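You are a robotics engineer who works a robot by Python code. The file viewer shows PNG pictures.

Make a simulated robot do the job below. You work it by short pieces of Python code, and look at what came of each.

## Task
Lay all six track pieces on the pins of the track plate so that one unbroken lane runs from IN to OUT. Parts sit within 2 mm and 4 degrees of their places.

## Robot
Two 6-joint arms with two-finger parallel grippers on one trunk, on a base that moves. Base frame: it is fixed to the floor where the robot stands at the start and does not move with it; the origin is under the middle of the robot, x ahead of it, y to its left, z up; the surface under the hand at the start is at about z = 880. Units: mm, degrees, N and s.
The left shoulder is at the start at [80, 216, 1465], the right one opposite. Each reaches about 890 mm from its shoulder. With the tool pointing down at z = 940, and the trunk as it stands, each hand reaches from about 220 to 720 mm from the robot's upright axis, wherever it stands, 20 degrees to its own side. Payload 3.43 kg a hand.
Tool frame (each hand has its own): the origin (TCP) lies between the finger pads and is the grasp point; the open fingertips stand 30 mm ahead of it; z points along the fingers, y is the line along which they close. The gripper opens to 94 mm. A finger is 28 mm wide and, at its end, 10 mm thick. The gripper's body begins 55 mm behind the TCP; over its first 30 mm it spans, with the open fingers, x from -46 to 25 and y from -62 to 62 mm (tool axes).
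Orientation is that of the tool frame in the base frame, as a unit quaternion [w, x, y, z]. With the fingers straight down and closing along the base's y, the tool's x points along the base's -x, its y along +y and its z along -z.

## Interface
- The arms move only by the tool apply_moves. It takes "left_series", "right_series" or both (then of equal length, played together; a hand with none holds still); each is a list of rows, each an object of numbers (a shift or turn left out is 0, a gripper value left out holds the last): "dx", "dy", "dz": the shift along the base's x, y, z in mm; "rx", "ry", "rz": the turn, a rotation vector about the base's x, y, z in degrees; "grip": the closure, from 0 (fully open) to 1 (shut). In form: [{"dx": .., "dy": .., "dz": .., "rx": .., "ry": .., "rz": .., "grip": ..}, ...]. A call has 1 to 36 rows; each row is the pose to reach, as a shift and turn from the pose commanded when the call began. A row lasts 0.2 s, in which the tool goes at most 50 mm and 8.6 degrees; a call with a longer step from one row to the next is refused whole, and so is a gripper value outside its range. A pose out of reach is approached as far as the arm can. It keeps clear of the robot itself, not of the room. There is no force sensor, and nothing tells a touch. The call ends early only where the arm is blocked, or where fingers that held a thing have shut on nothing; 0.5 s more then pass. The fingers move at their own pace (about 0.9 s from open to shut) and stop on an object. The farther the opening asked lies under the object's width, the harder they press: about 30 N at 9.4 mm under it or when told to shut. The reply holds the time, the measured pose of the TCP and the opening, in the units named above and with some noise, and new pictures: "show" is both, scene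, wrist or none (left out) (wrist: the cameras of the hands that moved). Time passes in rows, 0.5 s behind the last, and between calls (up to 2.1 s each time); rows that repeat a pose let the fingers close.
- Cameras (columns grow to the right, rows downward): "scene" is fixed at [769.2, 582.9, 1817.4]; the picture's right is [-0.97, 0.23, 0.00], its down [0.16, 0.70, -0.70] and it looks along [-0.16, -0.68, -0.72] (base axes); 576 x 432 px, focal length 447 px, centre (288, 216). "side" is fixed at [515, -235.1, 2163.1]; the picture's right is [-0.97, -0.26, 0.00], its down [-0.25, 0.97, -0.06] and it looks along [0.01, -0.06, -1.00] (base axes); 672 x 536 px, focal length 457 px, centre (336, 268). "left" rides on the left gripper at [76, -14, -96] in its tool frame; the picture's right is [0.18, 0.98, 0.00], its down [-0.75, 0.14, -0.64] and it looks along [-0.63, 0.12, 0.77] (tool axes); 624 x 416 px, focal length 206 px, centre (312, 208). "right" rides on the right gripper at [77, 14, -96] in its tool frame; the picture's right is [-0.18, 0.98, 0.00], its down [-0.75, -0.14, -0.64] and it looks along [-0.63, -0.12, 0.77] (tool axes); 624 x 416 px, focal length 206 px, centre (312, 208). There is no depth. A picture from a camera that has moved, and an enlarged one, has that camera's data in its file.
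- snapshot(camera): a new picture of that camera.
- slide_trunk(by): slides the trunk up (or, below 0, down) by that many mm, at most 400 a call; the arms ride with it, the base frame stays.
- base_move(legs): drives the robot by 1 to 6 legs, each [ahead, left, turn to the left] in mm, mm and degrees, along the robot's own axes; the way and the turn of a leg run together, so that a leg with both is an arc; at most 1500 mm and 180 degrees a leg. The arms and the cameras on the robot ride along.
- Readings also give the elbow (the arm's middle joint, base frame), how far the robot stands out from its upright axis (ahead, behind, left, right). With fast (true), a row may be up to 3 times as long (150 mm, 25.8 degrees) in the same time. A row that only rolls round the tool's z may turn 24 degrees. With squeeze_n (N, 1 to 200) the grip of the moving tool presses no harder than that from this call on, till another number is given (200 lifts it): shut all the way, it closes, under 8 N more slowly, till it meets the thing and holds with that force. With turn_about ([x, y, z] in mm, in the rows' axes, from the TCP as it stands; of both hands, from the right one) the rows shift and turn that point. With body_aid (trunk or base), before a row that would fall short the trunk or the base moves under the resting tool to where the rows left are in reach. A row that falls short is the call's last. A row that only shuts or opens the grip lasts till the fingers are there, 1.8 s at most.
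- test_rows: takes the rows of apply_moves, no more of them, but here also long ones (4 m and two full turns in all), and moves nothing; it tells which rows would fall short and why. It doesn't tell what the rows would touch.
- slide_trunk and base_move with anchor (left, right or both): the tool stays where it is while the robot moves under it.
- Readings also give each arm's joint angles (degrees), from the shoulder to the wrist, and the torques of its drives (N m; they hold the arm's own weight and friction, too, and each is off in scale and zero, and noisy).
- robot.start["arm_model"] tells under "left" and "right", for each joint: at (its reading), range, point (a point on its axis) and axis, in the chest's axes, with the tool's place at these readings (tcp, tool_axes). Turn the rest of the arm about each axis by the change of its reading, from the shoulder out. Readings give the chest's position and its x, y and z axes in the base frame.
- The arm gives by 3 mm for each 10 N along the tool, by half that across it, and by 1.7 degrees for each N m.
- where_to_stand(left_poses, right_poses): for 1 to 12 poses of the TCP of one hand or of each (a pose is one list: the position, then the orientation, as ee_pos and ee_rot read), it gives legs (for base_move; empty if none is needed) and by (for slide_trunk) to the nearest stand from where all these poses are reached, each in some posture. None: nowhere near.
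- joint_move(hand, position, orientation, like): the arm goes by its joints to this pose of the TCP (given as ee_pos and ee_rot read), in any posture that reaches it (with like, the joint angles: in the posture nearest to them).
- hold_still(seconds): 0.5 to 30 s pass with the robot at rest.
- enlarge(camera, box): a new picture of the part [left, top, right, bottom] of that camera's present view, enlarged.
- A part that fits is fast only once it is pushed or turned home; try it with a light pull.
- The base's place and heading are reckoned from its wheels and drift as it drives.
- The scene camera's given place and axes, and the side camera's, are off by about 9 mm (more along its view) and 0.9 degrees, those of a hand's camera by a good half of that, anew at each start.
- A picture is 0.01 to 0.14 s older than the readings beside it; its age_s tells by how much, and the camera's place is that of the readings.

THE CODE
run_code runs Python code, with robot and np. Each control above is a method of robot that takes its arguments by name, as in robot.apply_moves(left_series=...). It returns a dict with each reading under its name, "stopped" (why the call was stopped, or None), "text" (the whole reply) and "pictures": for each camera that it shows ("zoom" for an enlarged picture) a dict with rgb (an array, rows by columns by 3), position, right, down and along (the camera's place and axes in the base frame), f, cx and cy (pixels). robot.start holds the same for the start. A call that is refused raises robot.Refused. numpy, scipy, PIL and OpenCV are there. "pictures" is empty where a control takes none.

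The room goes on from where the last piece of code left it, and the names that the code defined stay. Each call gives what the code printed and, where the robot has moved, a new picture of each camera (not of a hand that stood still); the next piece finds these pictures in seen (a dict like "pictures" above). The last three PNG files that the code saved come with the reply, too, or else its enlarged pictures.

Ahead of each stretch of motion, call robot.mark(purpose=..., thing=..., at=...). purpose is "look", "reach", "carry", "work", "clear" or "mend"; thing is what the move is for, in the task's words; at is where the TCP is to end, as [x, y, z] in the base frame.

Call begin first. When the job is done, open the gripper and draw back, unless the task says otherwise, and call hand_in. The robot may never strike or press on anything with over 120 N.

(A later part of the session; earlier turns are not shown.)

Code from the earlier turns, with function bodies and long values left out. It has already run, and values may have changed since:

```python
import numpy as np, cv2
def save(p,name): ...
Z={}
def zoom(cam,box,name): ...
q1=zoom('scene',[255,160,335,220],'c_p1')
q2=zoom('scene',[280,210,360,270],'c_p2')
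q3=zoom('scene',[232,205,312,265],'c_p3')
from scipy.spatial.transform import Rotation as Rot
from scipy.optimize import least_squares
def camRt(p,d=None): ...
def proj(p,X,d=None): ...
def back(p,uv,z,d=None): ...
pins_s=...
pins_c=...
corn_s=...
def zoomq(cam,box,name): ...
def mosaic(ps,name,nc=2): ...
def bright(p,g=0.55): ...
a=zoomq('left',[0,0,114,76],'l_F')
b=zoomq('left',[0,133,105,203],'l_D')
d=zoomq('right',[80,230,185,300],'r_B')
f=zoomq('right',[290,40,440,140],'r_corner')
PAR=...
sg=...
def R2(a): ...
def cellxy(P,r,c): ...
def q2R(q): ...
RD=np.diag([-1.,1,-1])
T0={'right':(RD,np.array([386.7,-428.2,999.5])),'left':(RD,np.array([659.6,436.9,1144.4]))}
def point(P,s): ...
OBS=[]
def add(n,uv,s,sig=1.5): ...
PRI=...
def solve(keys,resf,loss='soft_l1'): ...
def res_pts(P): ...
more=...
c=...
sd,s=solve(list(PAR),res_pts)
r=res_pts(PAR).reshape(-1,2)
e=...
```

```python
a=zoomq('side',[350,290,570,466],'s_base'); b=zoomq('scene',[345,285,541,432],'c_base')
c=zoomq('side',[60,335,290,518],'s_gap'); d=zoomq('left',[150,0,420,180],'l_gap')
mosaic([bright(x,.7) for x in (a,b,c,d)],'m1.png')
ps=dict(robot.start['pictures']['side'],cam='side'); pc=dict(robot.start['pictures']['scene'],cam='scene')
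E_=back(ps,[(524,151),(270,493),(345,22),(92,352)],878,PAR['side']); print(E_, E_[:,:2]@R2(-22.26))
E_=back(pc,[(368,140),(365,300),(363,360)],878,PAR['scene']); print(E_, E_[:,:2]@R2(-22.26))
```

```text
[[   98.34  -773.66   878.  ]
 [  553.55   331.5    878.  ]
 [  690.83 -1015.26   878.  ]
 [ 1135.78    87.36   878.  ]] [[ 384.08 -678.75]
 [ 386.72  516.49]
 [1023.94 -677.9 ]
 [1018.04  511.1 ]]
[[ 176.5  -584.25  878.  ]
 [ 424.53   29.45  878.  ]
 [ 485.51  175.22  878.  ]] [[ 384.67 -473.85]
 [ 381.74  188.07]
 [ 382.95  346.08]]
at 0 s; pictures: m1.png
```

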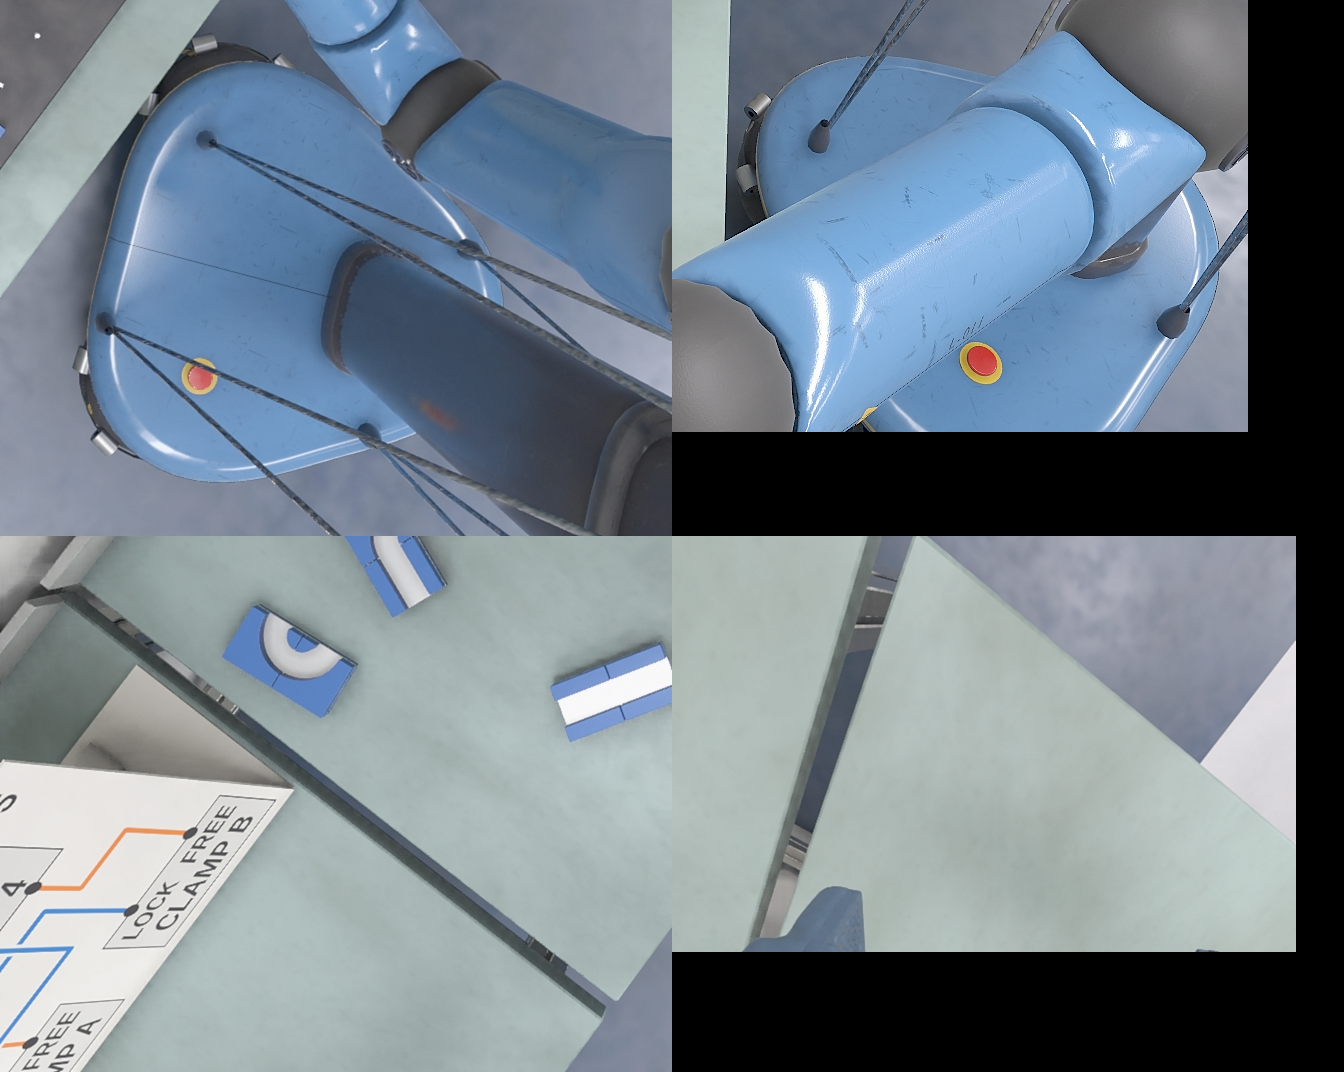

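```python
def tri(obs):
    A=np.zeros((3,3));b=np.zeros(3);L=[]
    for p,uv in obs:
        R,t=camRt(p,PAR[p['cam']]); d=R@np.array([(uv[0]-p['cx'])/p['f'],(uv[1]-p['cy'])/p['f'],1]); d/=np.linalg.norm(d)
        M=np.eye(3)-np.outer(d,d); A+=M; b+=M@t; L.append((M,t))
    X=np.linalg.solve(A,b); return X,np.array([np.linalg.norm(M@(X-t)) for M,t in L])
def tb(X): return np.array([*(X[:2]@R2(-22.26)),X[2]])
for nm,o in {'anchor':[(a,(205,138)),(b,(148,142))],'roll1':[(a,(203,43)),(b,(85,107))],'roll2':[(a,(150,103)),(b,(76,178))],'estop':[(a,(201,375)),(b,(310,360))],'anchor2':[(a,(466,248)),(b,(500,326))],'sign':[(c,(293,252)),(pc,(56,356))]}.items():
    X,e=tri(o); print(nm,X,e,tb(X))
# cable from the front right anchor: planes in both cameras
def plane(p,u1,u2):
    R,t=camRt(p,PAR[p['cam']]); f=lambda uv:R@np.array([(uv[0]-p['cx'])/p['f'],(uv[1]-p['cy'])/p['f'],1]); n=np.cross(f(u1),f(u2)); return n/np.linalg.norm(n),t
for e1 in [(640,322),(660,388)]:
  for e2 in [(236,0),(247,0)]:
    n1,t1=plane(a,(212,143),e1); n2,t2=plane(b,(154,122),e2)
    print([np.linalg.solve(np.array([n1,n2,[0,0,1]]),[n1@t1,n2@t2,z]) for z in (300,850,1500)])
print(back(a,[(82,358),(103,443),(105,238),(230,482)],100,PAR['side']))
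print(back(a,[(325,300),(330,365),(350,245)],250,PAR['side']))
```

```text
anchor [ 150.37 -161.99  271.21] [2.85 2.85] [200.53 -92.96 271.21]
roll1 [ 167.18 -289.26  158.46] [0.26 0.26] [ 264.3  -204.37  158.46]
roll2 [ 221.12 -187.19  162.47] [0.45 0.45] [275.55 -89.47 162.47]
estop [ 81.72 143.77 272.28] [0.45 0.45] [ 21.17 164.02 272.28]
anchor2 [-526.37  -41.34 -420.7 ] [39.7 39.7] [-471.48 -237.65 -420.7 ]
sign [ 933.63  158.47 1117.62] [103.24 103.24] [ 804.02  500.33 1117.62]
[array([ 153.81, -160.99,  300.  ]), array([  40.67, -153.41,  850.  ]), array([ -93.04, -144.46, 1500.  ])]
[array([ 155.05, -161.16,  300.  ]), array([  11.76, -149.35,  850.  ]), array([-157.58, -135.38, 1500.  ])]
[array([ 153.19, -161.48,  300.  ]), array([  63.17, -135.7 ,  850.  ]), array([ -43.22, -105.24, 1500.  ])]
[array([ 154.24, -161.74,  300.  ]), array([  39.31, -129.75,  850.  ]), array([ -96.53,  -91.93, 1500.  ])]
[[217.05 198.75 100.  ]
 [157.38 308.89 100.  ]
 [227.29  22.33 100.  ]
 [-34.63 315.94 100.  ]]
[[-61.28   8.41 250.  ]
 [-88.41  90.96 250.  ]
 [-76.62 -71.85 250.  ]]
at 0 s; pictures: none, as the robot has not moved
```

```python
X,e=tri([(c,(3,226)),(pc,(56,356))]); print(X,e,tb(X))
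print([tb(x) for x in back(c,[(293,252),(137,130)],880,PAR['side'])])
a1=zoomq('left',[480,140,624,260],'l_leg'); a2=zoomq('left',[190,0,290,66],'l_gap2'); a3=zoomq('side',[200,440,290,512],'s_gap2'); a4=zoomq('right',[0,0,624,416],'r_all')
mosaic([bright(x,.6) for x in (a1,a2,a3)],'m1.png',3)
```

```text
[1035.44  163.77 1142.27] [1.07 1.07] [ 896.23  543.8  1142.27]
[array([747.47, 544.29, 880.  ]), array([937.04, 544.01, 880.  ])]
at 0 s; pictures: none, as the robot has not moved
```

View /workdir/runs/start0/m1.png

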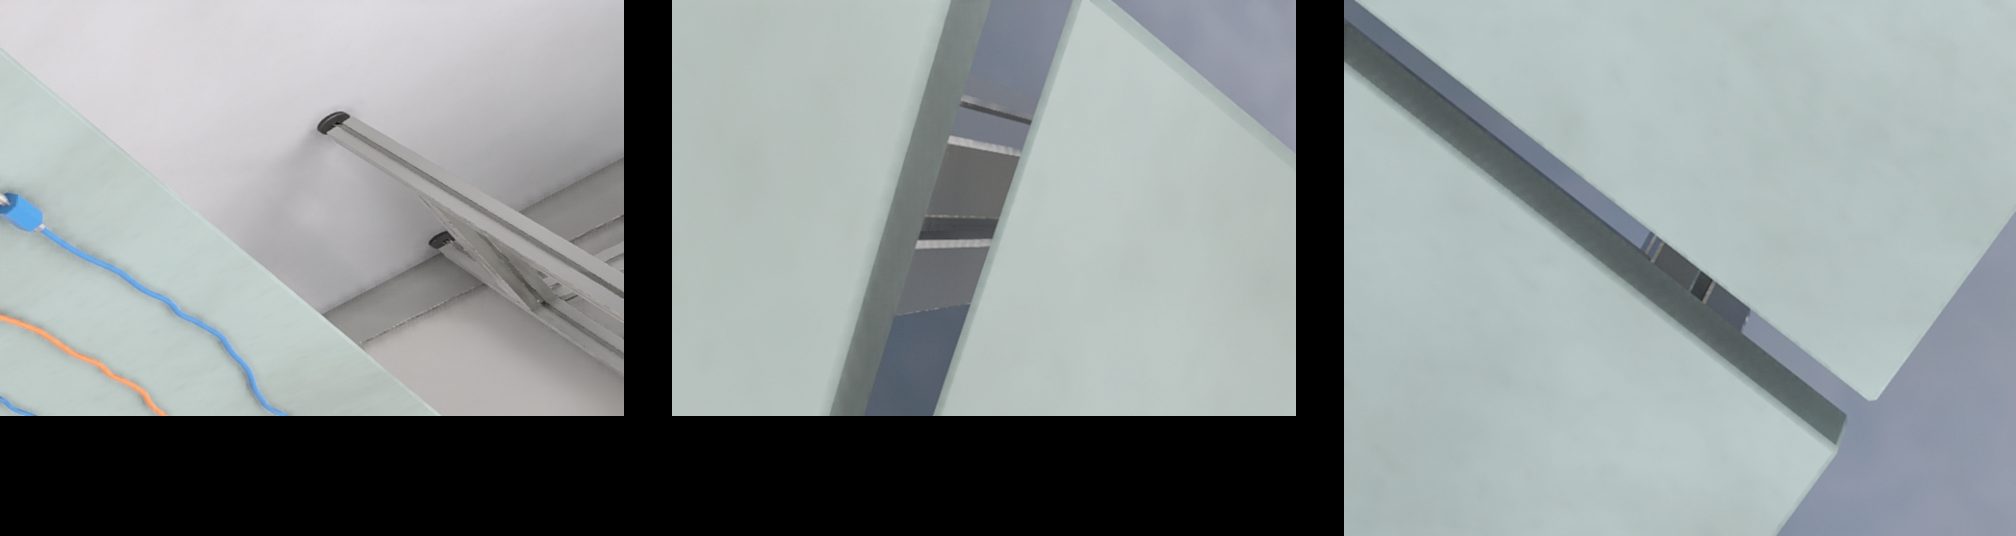

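```python
KIND={'F':(0,0),'C':(0,1),'D':(0,-1),'E':(1,1),'A':(-1,1),'B':(1,-1)}  # opening side of cell -u, +u (0 = straight)
PAR['dim']=np.array([110.9,54.9,8.,12.,0.6])  # base L, base W, floor height, lane half width, edge radius
PRI['dim']=(PAR['dim'].copy(),[1,1,2,1,.5])
def inwall(k,u,v,m=0):
    s=np.where(u<0,KIND[k][0],KIND[k][1])
    d=np.where(s==0,np.abs(v),np.abs(np.hypot(u,v-s*28)-28))
    return (d>12+m)&(np.abs(u)<55.5-m)&(np.abs(v)<27.5-m)
def mk_samples(k):
    S=[] # u,v,nu,nv,type(0 outer top,1 bottom,2 lane top,3 lane floor)
    for s in (1,-1):
        for u in np.arange(-52.5,53,3.):
            S.append((u,s*27.5,0,s,1))
            if abs(u)>2 and inwall(k,np.array(u),np.array(s*25.5),1.5): S.append((u,s*27.5,0,s,0))
        for v in np.arange(-24,25,3.):
            S.append((s*55.5,v,s,0,1))
            if inwall(k,np.array(s*53.5),np.array(v),1.5): S.append((s*55.5,v,s,0,0))
    for su,s in zip((-1,1),KIND[k]):
        if s==0:
            for u in np.arange(3.5,54,3.):
                for sv in (1,-1):
                    for t in (2,3): S.append((su*u,sv*12,0,-sv,t))
        else:
            for r,sn in ((16,1),(40,-1)):
                for a in np.arange(3/r,np.pi/2-2.5/r,3/r):
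                    d=np.array([su*np.sin(a),-s*np.cos(a)])
                    for t in (2,3): S.append((r*d[0],s*28+r*d[1],sn*d[0],sn*d[1],t))
    return np.array(S)
SAM={k:mk_samples(k) for k in KIND}
def Rz(a): return Rot.from_euler('z',a,degrees=True).as_matrix()
def pose_of(P,key):
    q=P[key]
    if len(q)==3: return Rz(q[2]),np.array([q[0],q[1],P['ztab'][0]])
    return Rz(q[2])@Rot.from_rotvec(np.radians([q[4],q[5],0])).as_matrix(),np.array([q[0],q[1],q[3]])   # x,y,yaw,z(bottom),roll(u),pitch(v)
def geo_piece(P,key,p,sel=None):
    k=key[0]; S=SAM[k] if sel is None else SAM[k][sel]
    R,t=pose_of(P,key); c=(cam_of(P,p)[1]-t)@R
    n=np.c_[S[:,2:4],np.zeros(len(S))]; ty=S[:,4]; Lb,Wb,hf,lw,rc=P['dim']; H=P['H'][0]
    off=np.where(ty==0,np.where(S[:,2]!=0,P['LW'][0]/2-55.5,P['LW'][1]/2-27.5),np.where(ty==1,np.where(S[:,2]!=0,Lb/2-55.5,Wb/2-27.5),12-lw))
    X=np.c_[S[:,:2],np.where(ty==1,0,np.where(ty==3,hf,H))]+n*off[:,None]
    d=c-X; dn=(d*n).sum(1); dz=d[:,2]; h=np.hypot(dn,dz)
    top=(ty==0)|(ty==2); ez=np.array([0,0,1.])
    m=(n*dz[:,None]-ez*dn[:,None])/h[:,None]
    X=X+np.where(top[:,None],rc*(m-n-ez),rc*(m-n+ez)*(ty==1)[:,None])
    vis=None
    if sel is None:
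        vis=np.where(top,dn/h<-0.03,dn/h>0.03)
        for f in np.linspace(.1,1.1,8):
            Y=X+d*((H-hf)*f/dz)[:,None]; vis&=~((ty==3)&inwall(k,Y[:,0],Y[:,1],0.3))
            Y=X-d*((H-hf)*f/dz)[:,None]+n*1.5; vis&=~((ty==2)&inwall(k,Y[:,0],Y[:,1],0.))
    tg=np.cross(ez,n)
    return X@R.T+t,tg@R.T,m@R.T,vis
def cam_of(P,p):
    if '_Rt' not in p: p['_Rt']=camRt(p)
    R,t=p['_Rt']; d=P[p['cam']]
    if 'view' in p:
        e=P[p['view']]; R=Rot.from_rotvec(np.radians(e[3:])).as_matrix()@R; t=t+e[:3]
    t=t+R@d[:3]; R=R@Rot.from_rotvec(np.radians(d[3:6])).as_matrix()
    if 'odo' in p:
        e=P[p['odo']]; Q=Rz(e[2]); o=np.array([500.,-300,0]); R=Q@R; t=Q@(t-o)+o+np.array([e[0],e[1],0])
    return R,t
def prj(P,p,X):
    R,t=cam_of(P,p); Y=(np.atleast_2d(X)-t)@R; z=np.maximum(Y[:,2],1)
    return np.stack([p['cx']+p['f']*Y[:,0]/z,p['cy']+p['f']*Y[:,1]/z],1)
PINS=list(pins_s)
PAR['pin']=np.array([4.,2.]); PRI['pin']=(np.array([4.,2.]),[.5,.2])
_pa=np.radians(np.arange(0,360,22.5)); _pp=np.array([(r,c,a) for r,c in PINS for a in _pa])
def geo_pins(P,key,p,sel=None):
    S=_pp if sel is None else _pp[sel]
    C=P['plate'][:2]+(np.c_[1.5-S[:,1],S[:,0]-1.5]*P['pitch'][0])@R2(P['plate'][2]).T
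    n=np.c_[np.cos(S[:,2]),np.sin(S[:,2]),0*S[:,2]]
    X=np.c_[C,np.full(len(S),P['zpin'][0]-P['pin'][1])]+n*P['pin'][0]
    d=cam_of(P,p)[1]-X
    vis=((d*n).sum(1)+d[:,2]>0)&np.array([(int(r),int(c)) not in p.get('covered',()) for r,c in S[:,:2]]) if sel is None else None
    return X,np.cross([0,0,1.],n),n,vis
PAR['lab']=np.array([19.7,140.,6.7,19.,908.]); PRI['lab']=(PAR['lab'].copy(),[3,5,2,3,5])  # offset across, centre along, half width, half length, z
_ll=np.array([(cx,sy,sx,a,b,na,nb) for cx,sy in ((-1.5,1),(.5,-1)) for sx in (1,-1) for a,b,na,nb in [(s,t,s,0) for s in (1,-1) for t in np.linspace(-.85,.85,10)]+[(t,s,0,s) for s in (1,-1) for t in np.linspace(-.65,.65,5)]])
def geo_lab(P,key,p,sel=None):
    S=_ll if sel is None else _ll[sel]; o,yc,hw,hl,z=P['lab']; R=Rz(P['plate'][2])
    X=np.c_[S[:,0]*P['pitch'][0]+S[:,2]*o+S[:,3]*hw,S[:,1]*yc+S[:,4]*hl,np.full(len(S),z)]@R.T+np.array([*P['plate'][:2],0])
    n=np.c_[S[:,5:7],0*S[:,0]]@R.T
    return X,np.cross([0,0,1.],n),n,np.ones(len(S),bool)
def geo(P,key,p,sel=None): return (geo_pins if key=='pins' else geo_lab if key=='labs' else geo_piece)(P,key,p,sel)
NOM={}
for h in ('left','right'):
    R,t=camRt(robot.start['pictures'][h]); NOM[h]=(RD.T@R,np.array([76,-14,-96.]) if h=='left' else np.array([77,14,-96.]))
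def handmask(p):
    H_,W_=p['rgb'].shape[:2]; M=np.zeros((H_,W_),np.uint8)
    if p['cam'] not in NOM: return M
    R,t=NOM[p['cam']]; d=PAR[p['cam']]; t=t+R@d[:3]; R=R@Rot.from_rotvec(np.radians(d[3:6])).as_matrix()
    w=p.get('open',94)/2
    bx=[((-46,24),(-53,53),(-70,-54))]
    for s in (1,-1): bx+=[((-15,15),(s*(w-1),s*(w+11)),(0,31)),((-18,18),(s*(w-1.5),s*(w+19)),(-56,14)),((-19,19),(s*(w),s*(w+23)),(-70,-35))]
    for b in bx:
        X=np.array([(x,y,z) for x in b[0] for y in b[1] for z in b[2]]); Y=(X-t)@R
        uv=np.c_[p['cx']+p['f']*Y[:,0]/Y[:,2],p['cy']+p['f']*Y[:,1]/Y[:,2]]
        cv2.fillConvexPoly(M,cv2.convexHull(uv.astype(np.int32)),1)
    return M
def measure(p,key,rng_mm=1.5):
    X,tg,m,vis=geo(PAR,key,p); uv=prj(PAR,p,X); T=prj(PAR,p,X+.1*tg)-uv; T/=np.linalg.norm(T,axis=1)[:,None]+1e-12
    N=np.c_[-T[:,1],T[:,0]]; sc=((prj(PAR,p,X+.1*m)-uv)*N).sum(1)*10; N*=np.sign(sc)[:,None]; sc=np.abs(sc)
    H_,W_=p['rgb'].shape[:2]
    if '_im' not in p: p['_im']=cv2.GaussianBlur(np.asarray(p['rgb']).astype(np.float32),(0,0),.7); p['_mask']=handmask(p)
    im=p['_im']; out=[]
    vis=vis&(uv[:,0]>6)&(uv[:,0]<W_-7)&(uv[:,1]>6)&(uv[:,1]<H_-7)
    for i in np.where(vis)[0]:
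        if p['_mask'][int(uv[i,1]),int(uv[i,0])]: continue
        r=max(2.,rng_mm*sc[i]); s=np.arange(-r-3,r+3.01,.5); Q=uv[i]-.5+s[:,None]*N[i]
        c=cv2.remap(im,Q[None,:,0].astype(np.float32),Q[None,:,1].astype(np.float32),cv2.INTER_LINEAR,borderMode=cv2.BORDER_REPLICATE)[0]
        ci,co=c[1:-11],c[11:-1]; g=np.linalg.norm(c[7:-5]-c[5:-7],axis=1); ss=s[6:-6]
        bl=lambda c:(c[:,2]-c[:,1])/(c[:,2]+c[:,1]+10)
        if key=='pins': ok=(ci.mean(1)>co.mean(1)+35)&(co.mean(1)<95)&(bl(ci)<.1)&(bl(co)<.1)
        elif key=='labs': ok=(bl(ci)<-.3)&(bl(co)>-.1)
        else: ok=(bl(ci)>.17)&(bl(co)<.11)
        if not ok.any(): continue
        j=np.argmax(g*ok)
        if j==0 or j==len(g)-1 or g[j]<g[j-1] or g[j]<g[j+1] or g[j]<6: continue
        e=ss[j]+.5*.5*(g[j-1]-g[j+1])/(g[j-1]-2*g[j]+g[j+1]-1e-9)
        out.append((i,*(uv[i]+e*N[i]),*N[i],np.hypot(.5,.2*sc[i])))
    if not out: return None
    o=np.array(out); return dict(p=p,key=key,sel=o[:,0].astype(int),uv=o[:,1:3],N=o[:,3:5],sig=o[:,5])
def res_edges(P,Ms): return np.concatenate([((prj(P,M['p'],geo(P,M['key'],M['p'],M['sel'])[0])-M['uv'])*M['N']).sum(1)/M['sig'] for M in Ms])
def overlay(p,keys,Ms=()):
    im=np.ascontiguousarray(np.asarray(p['rgb']).astype(np.uint8)).copy()
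    for key in keys:
        X,_,_,vis=geo(PAR,key,p)
        for u,v in prj(PAR,p,X[vis]):
            if 0<=u<im.shape[1] and 0<=v<im.shape[0]: cv2.circle(im,(int(u),int(v)),1,(255,0,0),-1)
    for M in Ms:
        if M['p'] is p:
            for u,v in M['uv']:
                if 0<=u<im.shape[1] and 0<=v<im.shape[0]: cv2.circle(im,(int(u),int(v)),1,(0,255,0),-1)
    return im
def toplate(X): X=np.atleast_2d(X); return np.c_[(X[:,:2]-PAR['plate'][:2])@R2(PAR['plate'][2]),X[:,2]]
q1['cam']=q2['cam']=q3['cam']='scene'
# label corners of OUT (right cam / scene cam)
for o in [[(Z['r_out'],(170,143)),(q1,(351,77))],[(Z['r_out'],(356,171)),(q1,(340,136))],[(Z['r_out'],(343,217)),(q1,(308,134))],[(Z['r_out'],(310,304)),(q1,(245,128))],[(Z['r_in'],(494,94)),(q2,(384,227))],[(Z['r_in'],(204,349)),(q2,(239,215))],
   [(Z['r_out'],(382,123)),(q1,(337,181))],[(Z['r_out'],(384,143)),(q1,(338,167))],[(Z['r_out'],(389,171)),(q1,(340,149))],[(Z['r_out'],(545,83)),(q1,(383,215))],[(Z['r_corner'],(452,363)),(q1,(546,231))]]:
    X,e=tri(o); print(toplate(X),e)
```

```text
[[   0.87 -160.31  908.85]] [0.66 0.66]
[[   0.65 -120.26  909.3 ]] [0.23 0.23]
[[  14.03 -119.61  909.13]] [0.02 0.02]
[[  41.22 -120.1   909.03]] [0.24 0.24]
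[[-110.41  119.07  909.27]] [0.47 0.47]
[[-57.1  120.39 908.96]] [0.25 0.25]
[[   0.35 -112.56  890.39]] [0.08 0.08]
[[   0.24 -112.96  898.1 ]] [0.04 0.04]
[[  -0.16 -113.05  908.42]] [0.3 0.3]
[[-22.11 -84.39 899.18]] [0.07 0.07]
[[-90.07 -83.98 899.32]] [0.04 0.04]
at 0 s; pictures: none, as the robot has not moved
```

```python
PAR['lab']=np.array([20.3,140.,6.6,20.,909.]); PRI['lab']=(PAR['lab'].copy(),[3,5,2,3,5])
zoomq('side',[305,208,405,288],'s_p1'); zoomq('side',[295,275,395,355],'s_p2'); zoomq('right',[420,170,510,240],'r_p2')
VIEWS=[(Z['s_'+k],k) for k in KIND]+[(Z['c_'+k],k) for k in 'ABDEF']+[(Z['l_'+k],k) for k in 'DEF']+[(Z['r_B'],'B'),(Z['r_C'],'C'),(Z['r_FD'],'D'),(Z['r_FD'],'E')]
for n in ['s_p1','s_p2','c_p1','c_p2','r_out','r_in']: VIEWS+=[(Z[n],'pins'),(Z[n],'labs')]
VIEWS+=[(Z['r_pins'],'pins'),(Z['r_p2'],'pins')]
FOBS=[o for o in OBS if o[2][0]=='fing']
def res_f(P): return np.concatenate([(prj(P,Z[n],point(P,s))[0]-uv)/sig for n,uv,s,sig in FOBS])
import time
for it,rg in enumerate((2.,1.2)):
    t0=time.time()
    Ms=[m for m in (measure(p,k,rg) for p,k in VIEWS) if m]
    sd,s=solve(list(PAR),lambda P:np.r_[res_edges(P,Ms)*.5,res_f(P)])
    print(time.time()-t0)
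for k in PAR: print(k,PAR[k],sd[k])
for M in Ms:
    r=res_edges(PAR,[M])*M['sig']; print(M['p']['cam'],M['key'],len(r),round(np.median(r),2),round(r.std(),2),end=' | ')
print(res_f(PAR)*2)
mosaic([overlay(Z[n],ks,Ms) for n,ks in [('r_C','C'),('r_out',['pins','labs']),('r_pins',['pins']),('c_E','E'),('s_p1',['pins','labs']),('l_D','D')]],'m1.png',3)
```

```text
2.0635995864868164
1.4919137954711914
side [ 3.85 -1.13 -3.88  0.23 -0.15  0.22] [1.61 1.41 1.32 0.06 0.07 0.05]
scene [10.09  5.22  9.73  0.02  0.75  0.94] [1.27 0.73 1.23 0.02 0.05 0.04]
left [ 4.41 -4.76  6.05  0.31  0.28 -0.03] [0.26 0.53 0.74 0.09 0.07 0.04]
right [ 3.84  5.05 -4.56  0.29 -0.44  0.33] [0.22 0.48 0.71 0.03 0.04 0.04]
plate [ 508.72 -296.8   -22.29] [0.41 0.2  0.06]
pitch [56.01] [0.06]
zpin [895.26] [0.85]
ztab [877.11] [0.84]
H [18.77] [0.18]
LW [111.2   54.98] [0.23 0.15]
fw [13.61 29.92] [0.17 0.67]
A [ 715.92 -741.9   -97.8 ] [0.44 0.7  0.13]
B [ 554.67 -775.05  -95.37] [0.41 0.61 0.11]
C [ 359.85 -701.29 -148.73] [0.42 0.44 0.13]
D [867.39 -19.06 -43.77] [0.88 0.33 0.08]
E [931.61 104.13 163.7 ] [1.02 0.35 0.1 ]
F [ 625.37   54.05 -144.5 ] [0.74 0.33 0.09]
dim [110.32  54.47   8.32  12.85   0.05] [0.23 0.16 0.16 0.06 0.23]
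pin [2.77 2.  ] [0.03 0.2 ]
lab [ 20.25 140.17   6.33  20.07 908.67] [0.04 0.15 0.04 0.06 0.82]
side F 84 0.09 0.91 | side C 71 -0.04 0.28 | side D 111 -0.18 0.36 | side E 73 -0.09 0.25 | side A 83 -0.06 0.27 | side B 114 0.08 0.51 | scene A 111 0.02 0.45 | scene B 120 -0.11 0.37 | scene D 107 -0.17 0.25 | scene E 118 -0.16 0.22 | scene F 128 -0.02 0.17 | left D 94 -0.11 0.51 | left E 48 0.08 0.16 | left F 59 0.66 0.42 | right B 45 0.16 0.16 | right C 79 0.1 0.33 | right D 78 0.0 0.36 | right E 108 -0.02 0.35 | side pins 96 0.25 0.81 | side labs 60 -0.14 0.51 | side pins 74 1.16 1.19 | side labs 60 -0.18 0.43 | scene pins 116 -0.09 0.57 | scene labs 60 0.07 0.17 | scene pins 93 -0.17 0.5 | scene labs 60 0.14 0.18 | right pins 16 -0.68 0.7 | right labs 60 0.06 0.23 | right pins 12 -0.06 0.71 | right labs 51 0.05 0.24 | right pins 47 -0.68 0.75 | right pins 13 -0.47 0.69 | [ 2.01  0.43  1.88  0.85 -0.77  0.74 -0.89 -3.77  0.18 -0.45  0.47  3.06  0.06 -1.12 -0.69 -0.4   5.95 -2.46  1.78 -4.1 ]
at 0 s; pictures: none, as the robot has not moved
```

View /workdir/runs/start0/m1.png

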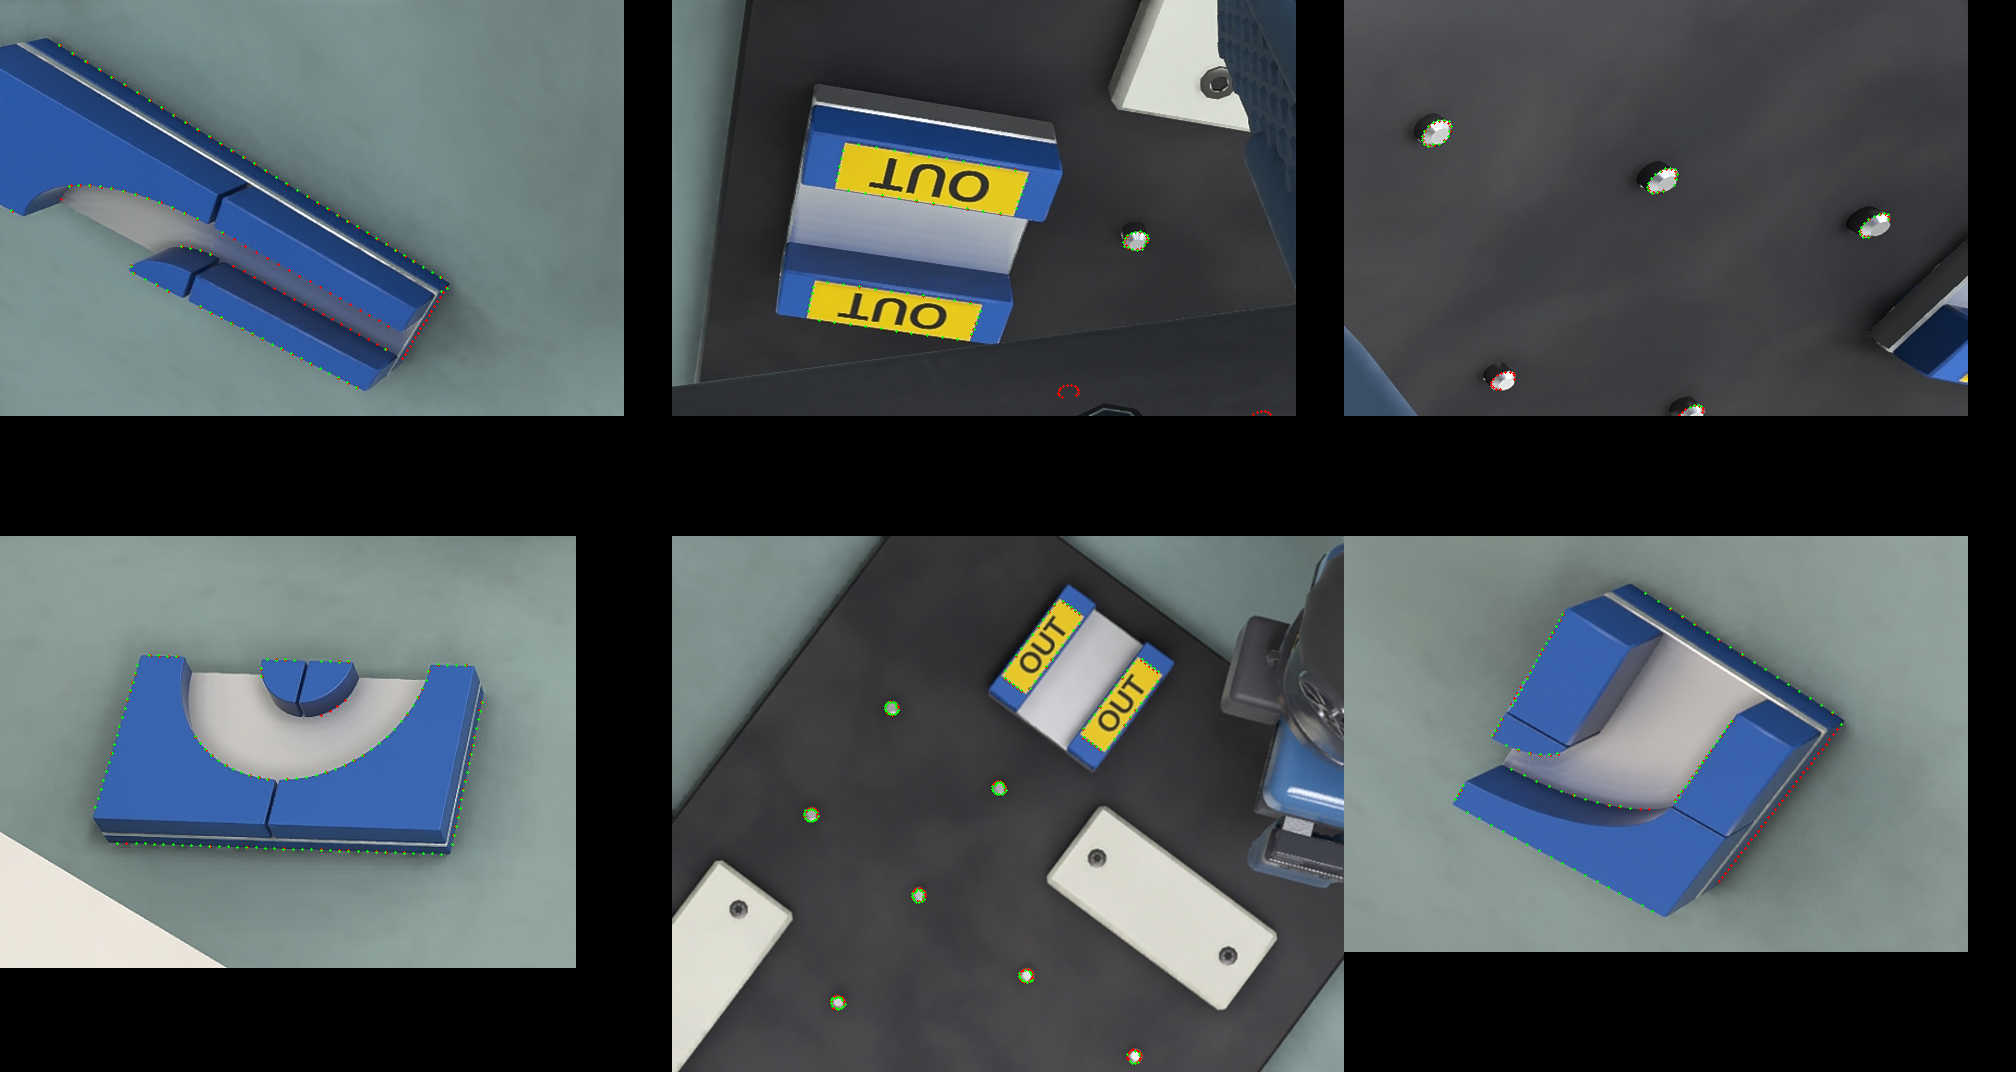

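```python
import copy,pickle
PAR0=copy.deepcopy(PAR)
def target(k,P=None):
    P=P or PAR; cells,da={'F':(((3,3),(2,3)),-90),'E':(((1,3),(1,2)),0),'D':(((2,2),(3,2)),90),'C':(((2,1),(3,1)),90),'B':(((1,1),(1,0)),0),'A':(((0,1),(0,0)),0)}[k]
    return np.array([*(cellxy(P,*cells[0])+cellxy(P,*cells[1]))/2,P['plate'][2]+da])
def quat(psi):
    q=Rot.from_matrix(Rz(psi)@RD).as_quat(); return [q[3],q[0],q[1],q[2]]
# check the lane: ends of each piece at its target
ends={}
for k in 'FEDCBA':
    T=target(k); e=[(su*56,0) if s==0 else (su*28,s*28) for su,s in zip((-1,1),KIND[k])]
    print(k,T,[toplate([*(T[:2]+R2(T[2])@np.array(x)),0])[0,:2].round(0) for x in e])
OFFS={'A':0,'B':0,'C':180,'D':0,'E':-180,'F':0}
Lp=[[*PAR[k][:2],917,*quat(PAR[k][2]+OFFS[k])] for k in 'EFD']+[[*target(k)[:2],965,*quat(target(k)[2]+OFFS[k])] for k in 'EFD']
Rp=[[*PAR[k][:2],917,*quat(PAR[k][2]+OFFS[k])] for k in 'BAC']+[[*target(k)[:2],965,*quat(target(k)[2]+OFFS[k])] for k in 'BAC']
print(robot.where_to_stand(left_poses=[[float(x) for x in p] for p in Lp],right_poses=[[float(x) for x in p] for p in Rp])['text'])
def ik(hand,pos,psi,base,zc=1464.4):
    s=1 if hand=='left' else -1
    d=R2(-base[2])@(np.array(pos[:2])-base[:2])-np.array([79.6,s*215.6]); r=np.hypot(*d); az=np.degrees(np.arctan2(d[1],d[0])); z=pos[2]+205-zc; D=np.hypot(r,z)
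    l1,l2=364.3,319.7
    if D>l1+l2: return np.array([r,D,np.nan])
    e1=np.degrees(np.arctan2(z,r)-np.arccos((l1**2+D**2-l2**2)/(2*l1*D))); e2=np.degrees(np.arctan2(z,r)+np.arccos((l2**2+D**2-l1**2)/(2*l2*D)))
    q2=e1+84.15; q4=e2+96.64-q2
    return np.array([r,D,s*az,q2,q4,-(q2+q4),s*(psi-base[2]-az)])
base=np.array([*(R2(-22.29)@[280,-85]),-15.3]); print(base)
PSI={'B':(-95.4,-22.3),'A':(-97.8,-22.3),'C':(31.3,-112.3),'E':(-16.3,-202.3),'F':(-144.5,-112.3),'D':(-43.8,67.7)}
for k in 'BACEFD':
    h='left' if k in 'DEF' else 'right'
    print(k,ik(h,[*PAR[k][:2],917],PSI[k][0],base),ik(h,[*target(k)[:2],968],PSI[k][1],base))
```

```text
F [ 452.23 -213.1  -112.29] [array([-84., 112.]), array([-84.,   0.])]
E [ 446.27 -301.46  -22.29] [array([-84.,  -0.]), array([-28.,  -0.])]
D [ 504.05 -234.35   67.71] [array([-28.,   0.]), array([-0., 84.])]
C [ 555.88 -255.59   67.71] [array([28.,  0.]), array([ 0., 84.])]
B [ 549.92 -343.96  -22.29] [array([28., -0.]), array([ 84., -56.])]
A [ 528.67 -395.78  -22.29] [array([  28., -112.]), array([ 84., -56.])]
legs: None
by: None
[ 226.84 -184.85  -15.3 ]
B [474.68 585.29  34.25  19.37  74.97 -94.34  45.85] [ 311.14  426.29  -28.27   -5.87  115.69 -109.82   35.27]
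A [572.53 667.1   19.66  41.33  38.07 -79.4   62.84] [ 282.53  405.87  -18.96  -10.42  120.03 -109.61   25.96]
C [ 308.93  461.17   53.22   -7.43  107.97 -100.54  -99.82] [ 347.29  453.35  -42.4    -0.24  109.74 -109.5   139.4 ]
E [580.15 673.65  25.43  44.26  32.49 -76.75 -26.43] [ 315.45  429.44  -58.92   -5.2   115.01 -109.82 -128.08]
F [ 269.91  435.99   26.4   -13.62  113.59  -99.97 -155.6 ] [ 233.93  373.68  -51.62  -18.42  126.64 -108.22  -45.38]
D [507.33 612.06  12.91  25.43  65.64 -91.07 -41.41] [ 276.61  401.78  -43.44  -11.37  120.88 -109.51  126.44]
at 0 s; pictures: scene, side
```

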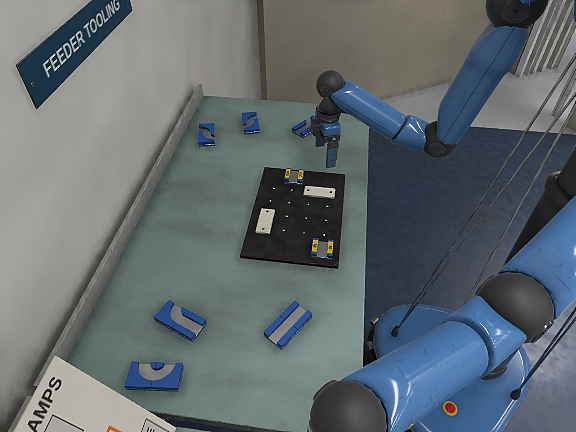

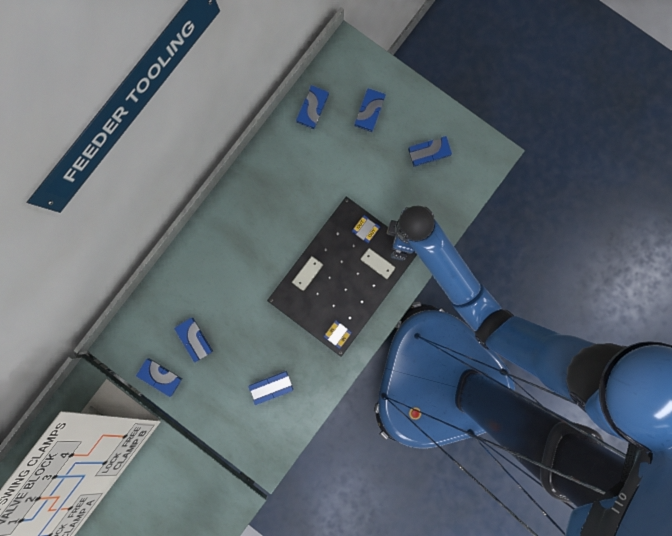

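```python
fl=lambda L:[[float(x) for x in p] for p in L]
def wts(**kw):
    r=robot.where_to_stand(**{k:fl(v) for k,v in kw.items()}); return r['text'].replace('\n',' ')
print('A',wts(right_poses=Rp[1:2])); print('E',wts(left_poses=Lp[:1]))
print('R',wts(right_poses=Rp)); print('L',wts(left_poses=Lp))
print('A+E',wts(left_poses=Lp[:1],right_poses=Rp[1:2]))
print('picks',wts(left_poses=Lp[:3],right_poses=Rp[:3]))
print('L+A',wts(left_poses=Lp,right_poses=Rp[1:2]))
print('R+E',wts(left_poses=Lp[:1],right_poses=Rp))
for i in (3,4,5): print(i,wts(left_poses=[Lp[0],Lp[i]],right_poses=Rp[1:2]),wts(left_poses=[Lp[0]],right_poses=[Rp[1],Rp[i]]))
```

```text
A legs: [[150.0, -225.0, 0.0]] by: -200.0
E legs: [[225.0, 0.0, 0.0], [0.0, 0.0, -60.0]] by: -100.0
R legs: [[150.0, -225.0, 0.0], [0.0, 0.0, 15.0]] by: 0.0
L legs: [[225.0, 0.0, 0.0], [0.0, 0.0, -30.0]] by: 0.0
A+E legs: [[225.0, -75.0, 0.0]] by: -200.0
picks legs: None by: None
L+A legs: None by: None
R+E legs: None by: None
3 legs: None by: None legs: None by: None
4 legs: None by: None legs: None by: None
5 legs: None by: None legs: None by: None
at 0 s; pictures: scene, side
```

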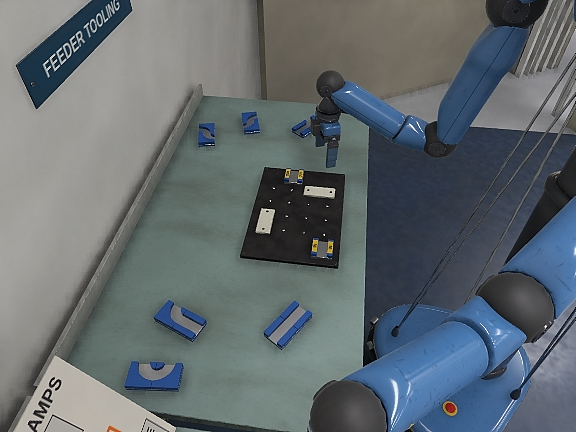

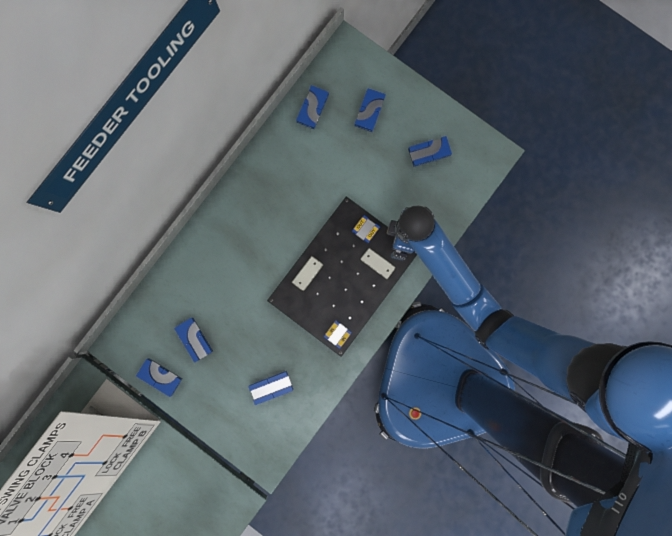

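```python
for Xp,Yp in [(950,-415),(980,-415),(1010,-415),(1040,-415),(1080,-415),(600,-1500),(950,-100),(1000,-100)]:
    r=robot.where_to_stand(right_poses=fl([[*(R2(-22.29)@[Xp,Yp]),950,*quat(-22)]]))
    print(Xp,Yp,r['text'].replace('\n',' '), None if not r['legs'] else np.array(r['legs'][0][:2])@R2(-22.29))
for rr in (540,560,575,590,605):
    tgt=np.array([80+rr*np.cos(np.radians(-20)),-216+rr*np.sin(np.radians(-20)),917])-T0['right'][1]
    print(rr,robot.test_rows(right_series=[dict(dx=float(tgt[0]),dy=float(tgt[1]),dz=float(tgt[2]))])['text'])
```

```text
950 -415 legs: [[75.0, -375.0, 0.0], [0.0, 0.0, 30.0]] by: -100.0 [ 211.63 -318.53]
980 -415 legs: [[150.0, -225.0, 0.0]] by: -200.0 [ 224.13 -151.29]
1010 -415 legs: [[150.0, -225.0, 0.0], [0.0, 0.0, 15.0]] by: -200.0 [ 224.13 -151.29]
1040 -415 legs: [[75.0, -375.0, 0.0], [0.0, 0.0, 30.0]] by: -200.0 [ 211.63 -318.53]
1080 -415 legs: None by: None None
600 -1500 legs: [[-150.0, -975.0, 0.0]] by: 0.0 [ 231.02 -959.04]
950 -100 legs: [[225.0, 0.0, 0.0], [0.0, 0.0, 30.0]] by: -100.0 [208.19  85.34]
1000 -100 legs: [[225.0, -75.0, 0.0]] by: -200.0 [236.63  15.95]
540 every row is in reach
560 every row is in reach
575 every row is in reach
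590 every row is in reach
605 right hand would fall short: row 1 (row 1: the arm is stretched; short by 12.0 mm and 0.0 degrees; the last pose is in reach with the trunk moved by -150.0 mm; with body_aid the robot looks for a place from which the rows are in reach)
at 0 s; pictures: scene, side
```

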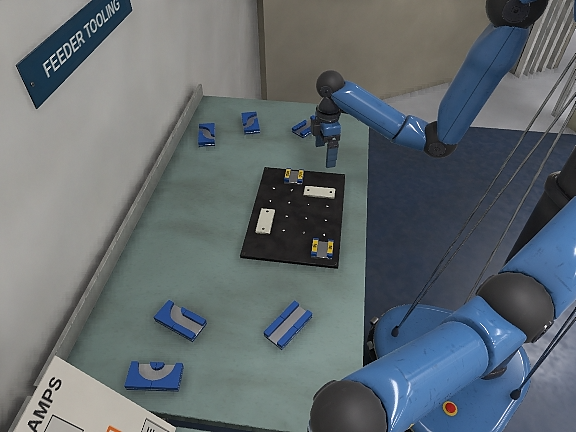

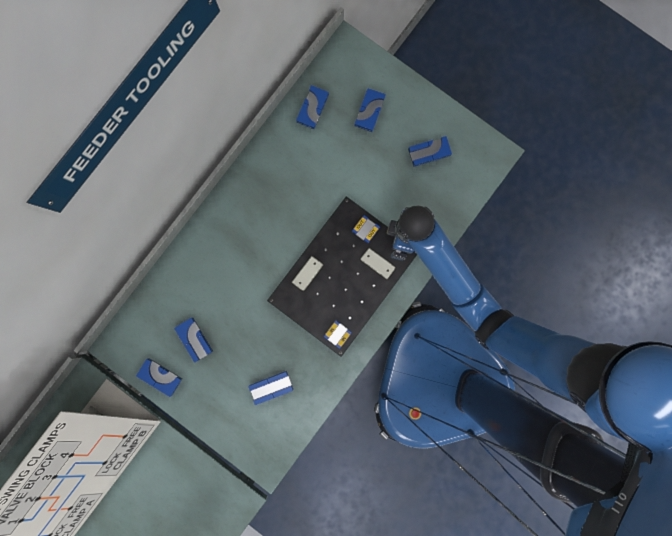

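```python
robot.mark(purpose='reach',thing='track piece (S-bend)',at=[535,-663,999])
r=robot.base_move(legs=[[148,-235,0]]); LAST=r
print(r['text'])
```

```text
time_s: 2.2
left_ee_pos: [803.2, 210.4, 1144.5]
left_ee_rot: [0.001, -0.003, 1.0, 0.0]
left_gripper_width: 93.9
left_joint angles: [20.9, 52.3, 0.0, 58.0, 0.0, -110.4, -20.9]
left_joint torques: [-1.76, 22.45, 0.62, 5.44, -0.11, 0.26, 0.33]
left_elbow: [515.1, 97.3, 1274.7]
right_ee_pos: [534.2, -656.7, 1000.8]
right_ee_rot: [-0.001, -0.001, 1.0, -0.001]
right_gripper_width: 94.1
right_joint angles: [34.7, 5.0, 0.0, 109.3, 0.0, -114.3, -34.7]
right_joint torques: [0.46, 8.8, 1.05, 7.89, -0.17, 0.04, -0.04]
right_elbow: [286.5, -488.8, 1110.6]
trunk travel left (down, up): [-797.0, 43.0]
robot x, y, heading: [151.3, -231.8, 0.3]
stands out: [707.0, 401.0, 502.0, 488.0]
chest position: [145.7, -228.0, 1464.4]
chest axes: [[1.0, 0.004, 0.0012], [-0.004, 1.0, -0.0022], [-0.0012, 0.0022, 1.0]]
at 2 s; pictures: scene, right, left, side
```

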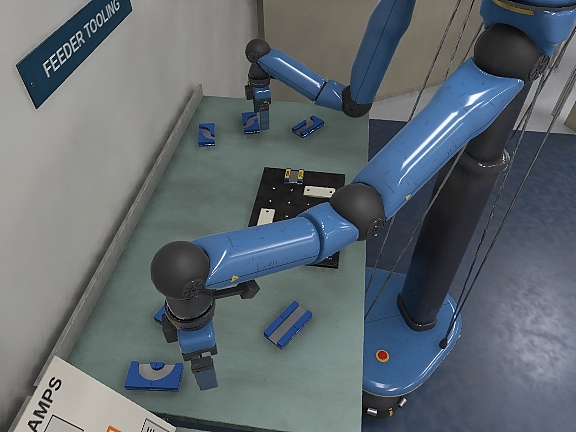

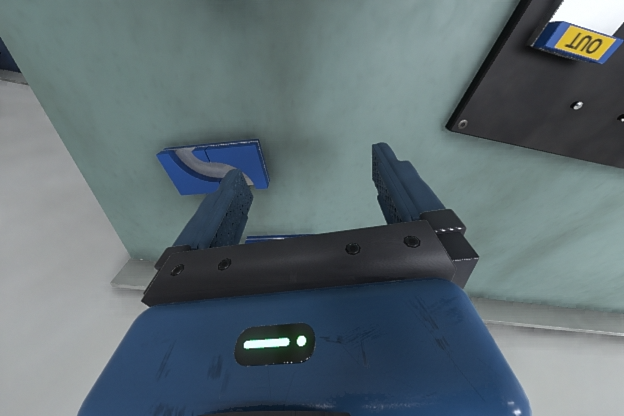

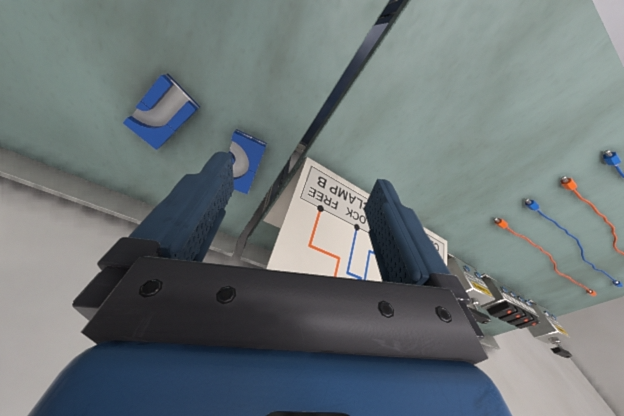

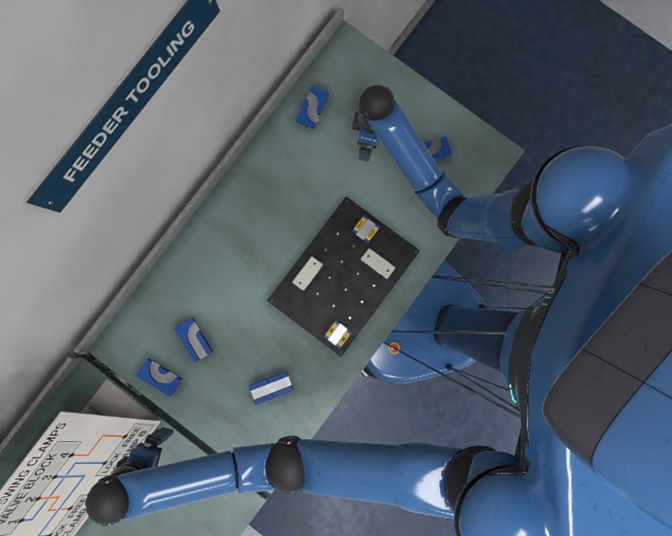

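```python
ODO='odo1'; PAR[ODO]=np.zeros(3); PRI[ODO]=(np.zeros(3),[10,10,1])
NV=[0]; OPEN={'left':94,'right':94}; COVERED=set()
def tag(p,cam,view):
    p['cam']=cam; p['covered']=set(COVERED)
    if cam in NOM: p['odo']=ODO; p['view']=view; p['open']=OPEN[cam]
    return p
def newview(cam):
    view=None
    if cam in NOM:
        NV[0]+=1; view='v%d'%NV[0]; PAR[view]=np.zeros(6); PRI[view]=(np.zeros(6),[.5,.5,.5,.1,.1,.1])
    return tag(robot.snapshot(camera=cam)['pictures'][cam],cam,view)
def zoom_on(p0,X,margin=8,minw=None):
    H_,W_=p0['rgb'].shape[:2]; uv=prj(PAR,p0,X); ok=(uv[:,0]>0)&(uv[:,0]<W_)&(uv[:,1]>0)&(uv[:,1]<H_); uv=uv[ok]
    if len(uv)==0: return None
    M=handmask(p0); uv=uv[M[uv[:,1].astype(int),uv[:,0].astype(int)]==0]
    if p0['cam'] in NOM: uv=uv[uv[:,1]<300]
    if len(uv)<3: return None
    lo=np.maximum(uv.min(0)-margin,0); hi=np.minimum(uv.max(0)+margin,[W_,H_]); c=(lo+hi)/2; h=np.maximum((hi-lo)/2,np.array([W_,H_])/14)
    box=[*np.maximum(c-h,0),*np.minimum(c+h,[W_,H_])]
    return tag(robot.enlarge(camera=p0['cam'],box=[int(round(b)) for b in box])['pictures']['zoom'],p0['cam'],p0.get('view'))
def shots(p0,keys,margin=8):
    out=[]
    for key in keys:
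        X,_,_,vis=geo(PAR,key,p0)
        if key=='labs': G=[X[_ll[:,1]==s] for s in (1,-1)]
        elif key=='pins': G=[X[vis&((_pp[:,0]<2)==a)&((_pp[:,1]<2)==b)] for a in (0,1) for b in (0,1)]
        else: G=[X[vis]]
        for g in G:
            p=zoom_on(p0,g,margin) if len(g) else None
            if p is not None: out.append((p,key))
    return out
def fit(V,keys,rngs=(4,2,1.),extra=None,w=.5):
    for rg in rngs:
        Ms=[m for m in (measure(p,k,min(rg,1.3) if k=='pins' else rg) for p,k in V if not(k=='pins' and rg>2.5)) if m]
        sd,s=solve(keys,lambda P:np.r_[res_edges(P,Ms)*w,extra(P) if extra else []])
    return Ms,sd
def report(Ms):
    for M in Ms:
        r=res_edges(PAR,[M])*M['sig']; print(M['p']['cam'],M['key'],len(r),round(float(np.median(r)),2),round(float(r.std()),2),end=' | ')
    print()
pr=newview('right'); pl=newview('left'); print(pr['position'],seen['right']['position'],pl['position'],seen['left']['position'],pr['along'])
V1=shots(pr,['B','labs','pins'],14)+shots(pl,['D','E'],12)
Ms1,sd=fit(V1,[ODO,pr['view'],pl['view']],(9,5,2,1)); report(Ms1)
for k in sd: print(k,PAR[k],sd[k])
mosaic([overlay(p,[k],Ms1) for p,k in V1],'m1.png',3)
```

```text
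[ 458.3 -640.7 1097.3] [ 458.3 -640.7 1097.3] [ 726.7  196.9 1240.6] [ 726.7  196.9 1240.6] [ 0.63 -0.12 -0.77]
right B 94 -0.14 0.28 | right labs 30 0.63 0.34 | right pins 15 -0.43 1.23 | left D 93 -0.04 0.46 | left E 48 -0.03 0.16 | 
odo1 [-0.25 -4.21 -0.27] [0.47 0.49 0.05]
v1 [-0.45 -0.13  0.53  0.08  0.01  0.16] [0.46 0.44 0.14 0.05 0.08 0.05]
v2 [ 0.45  0.12 -0.26  0.05 -0.05  0.08] [0.46 0.44 0.38 0.06 0.07 0.06]
at 2 s; pictures: m1.png
```

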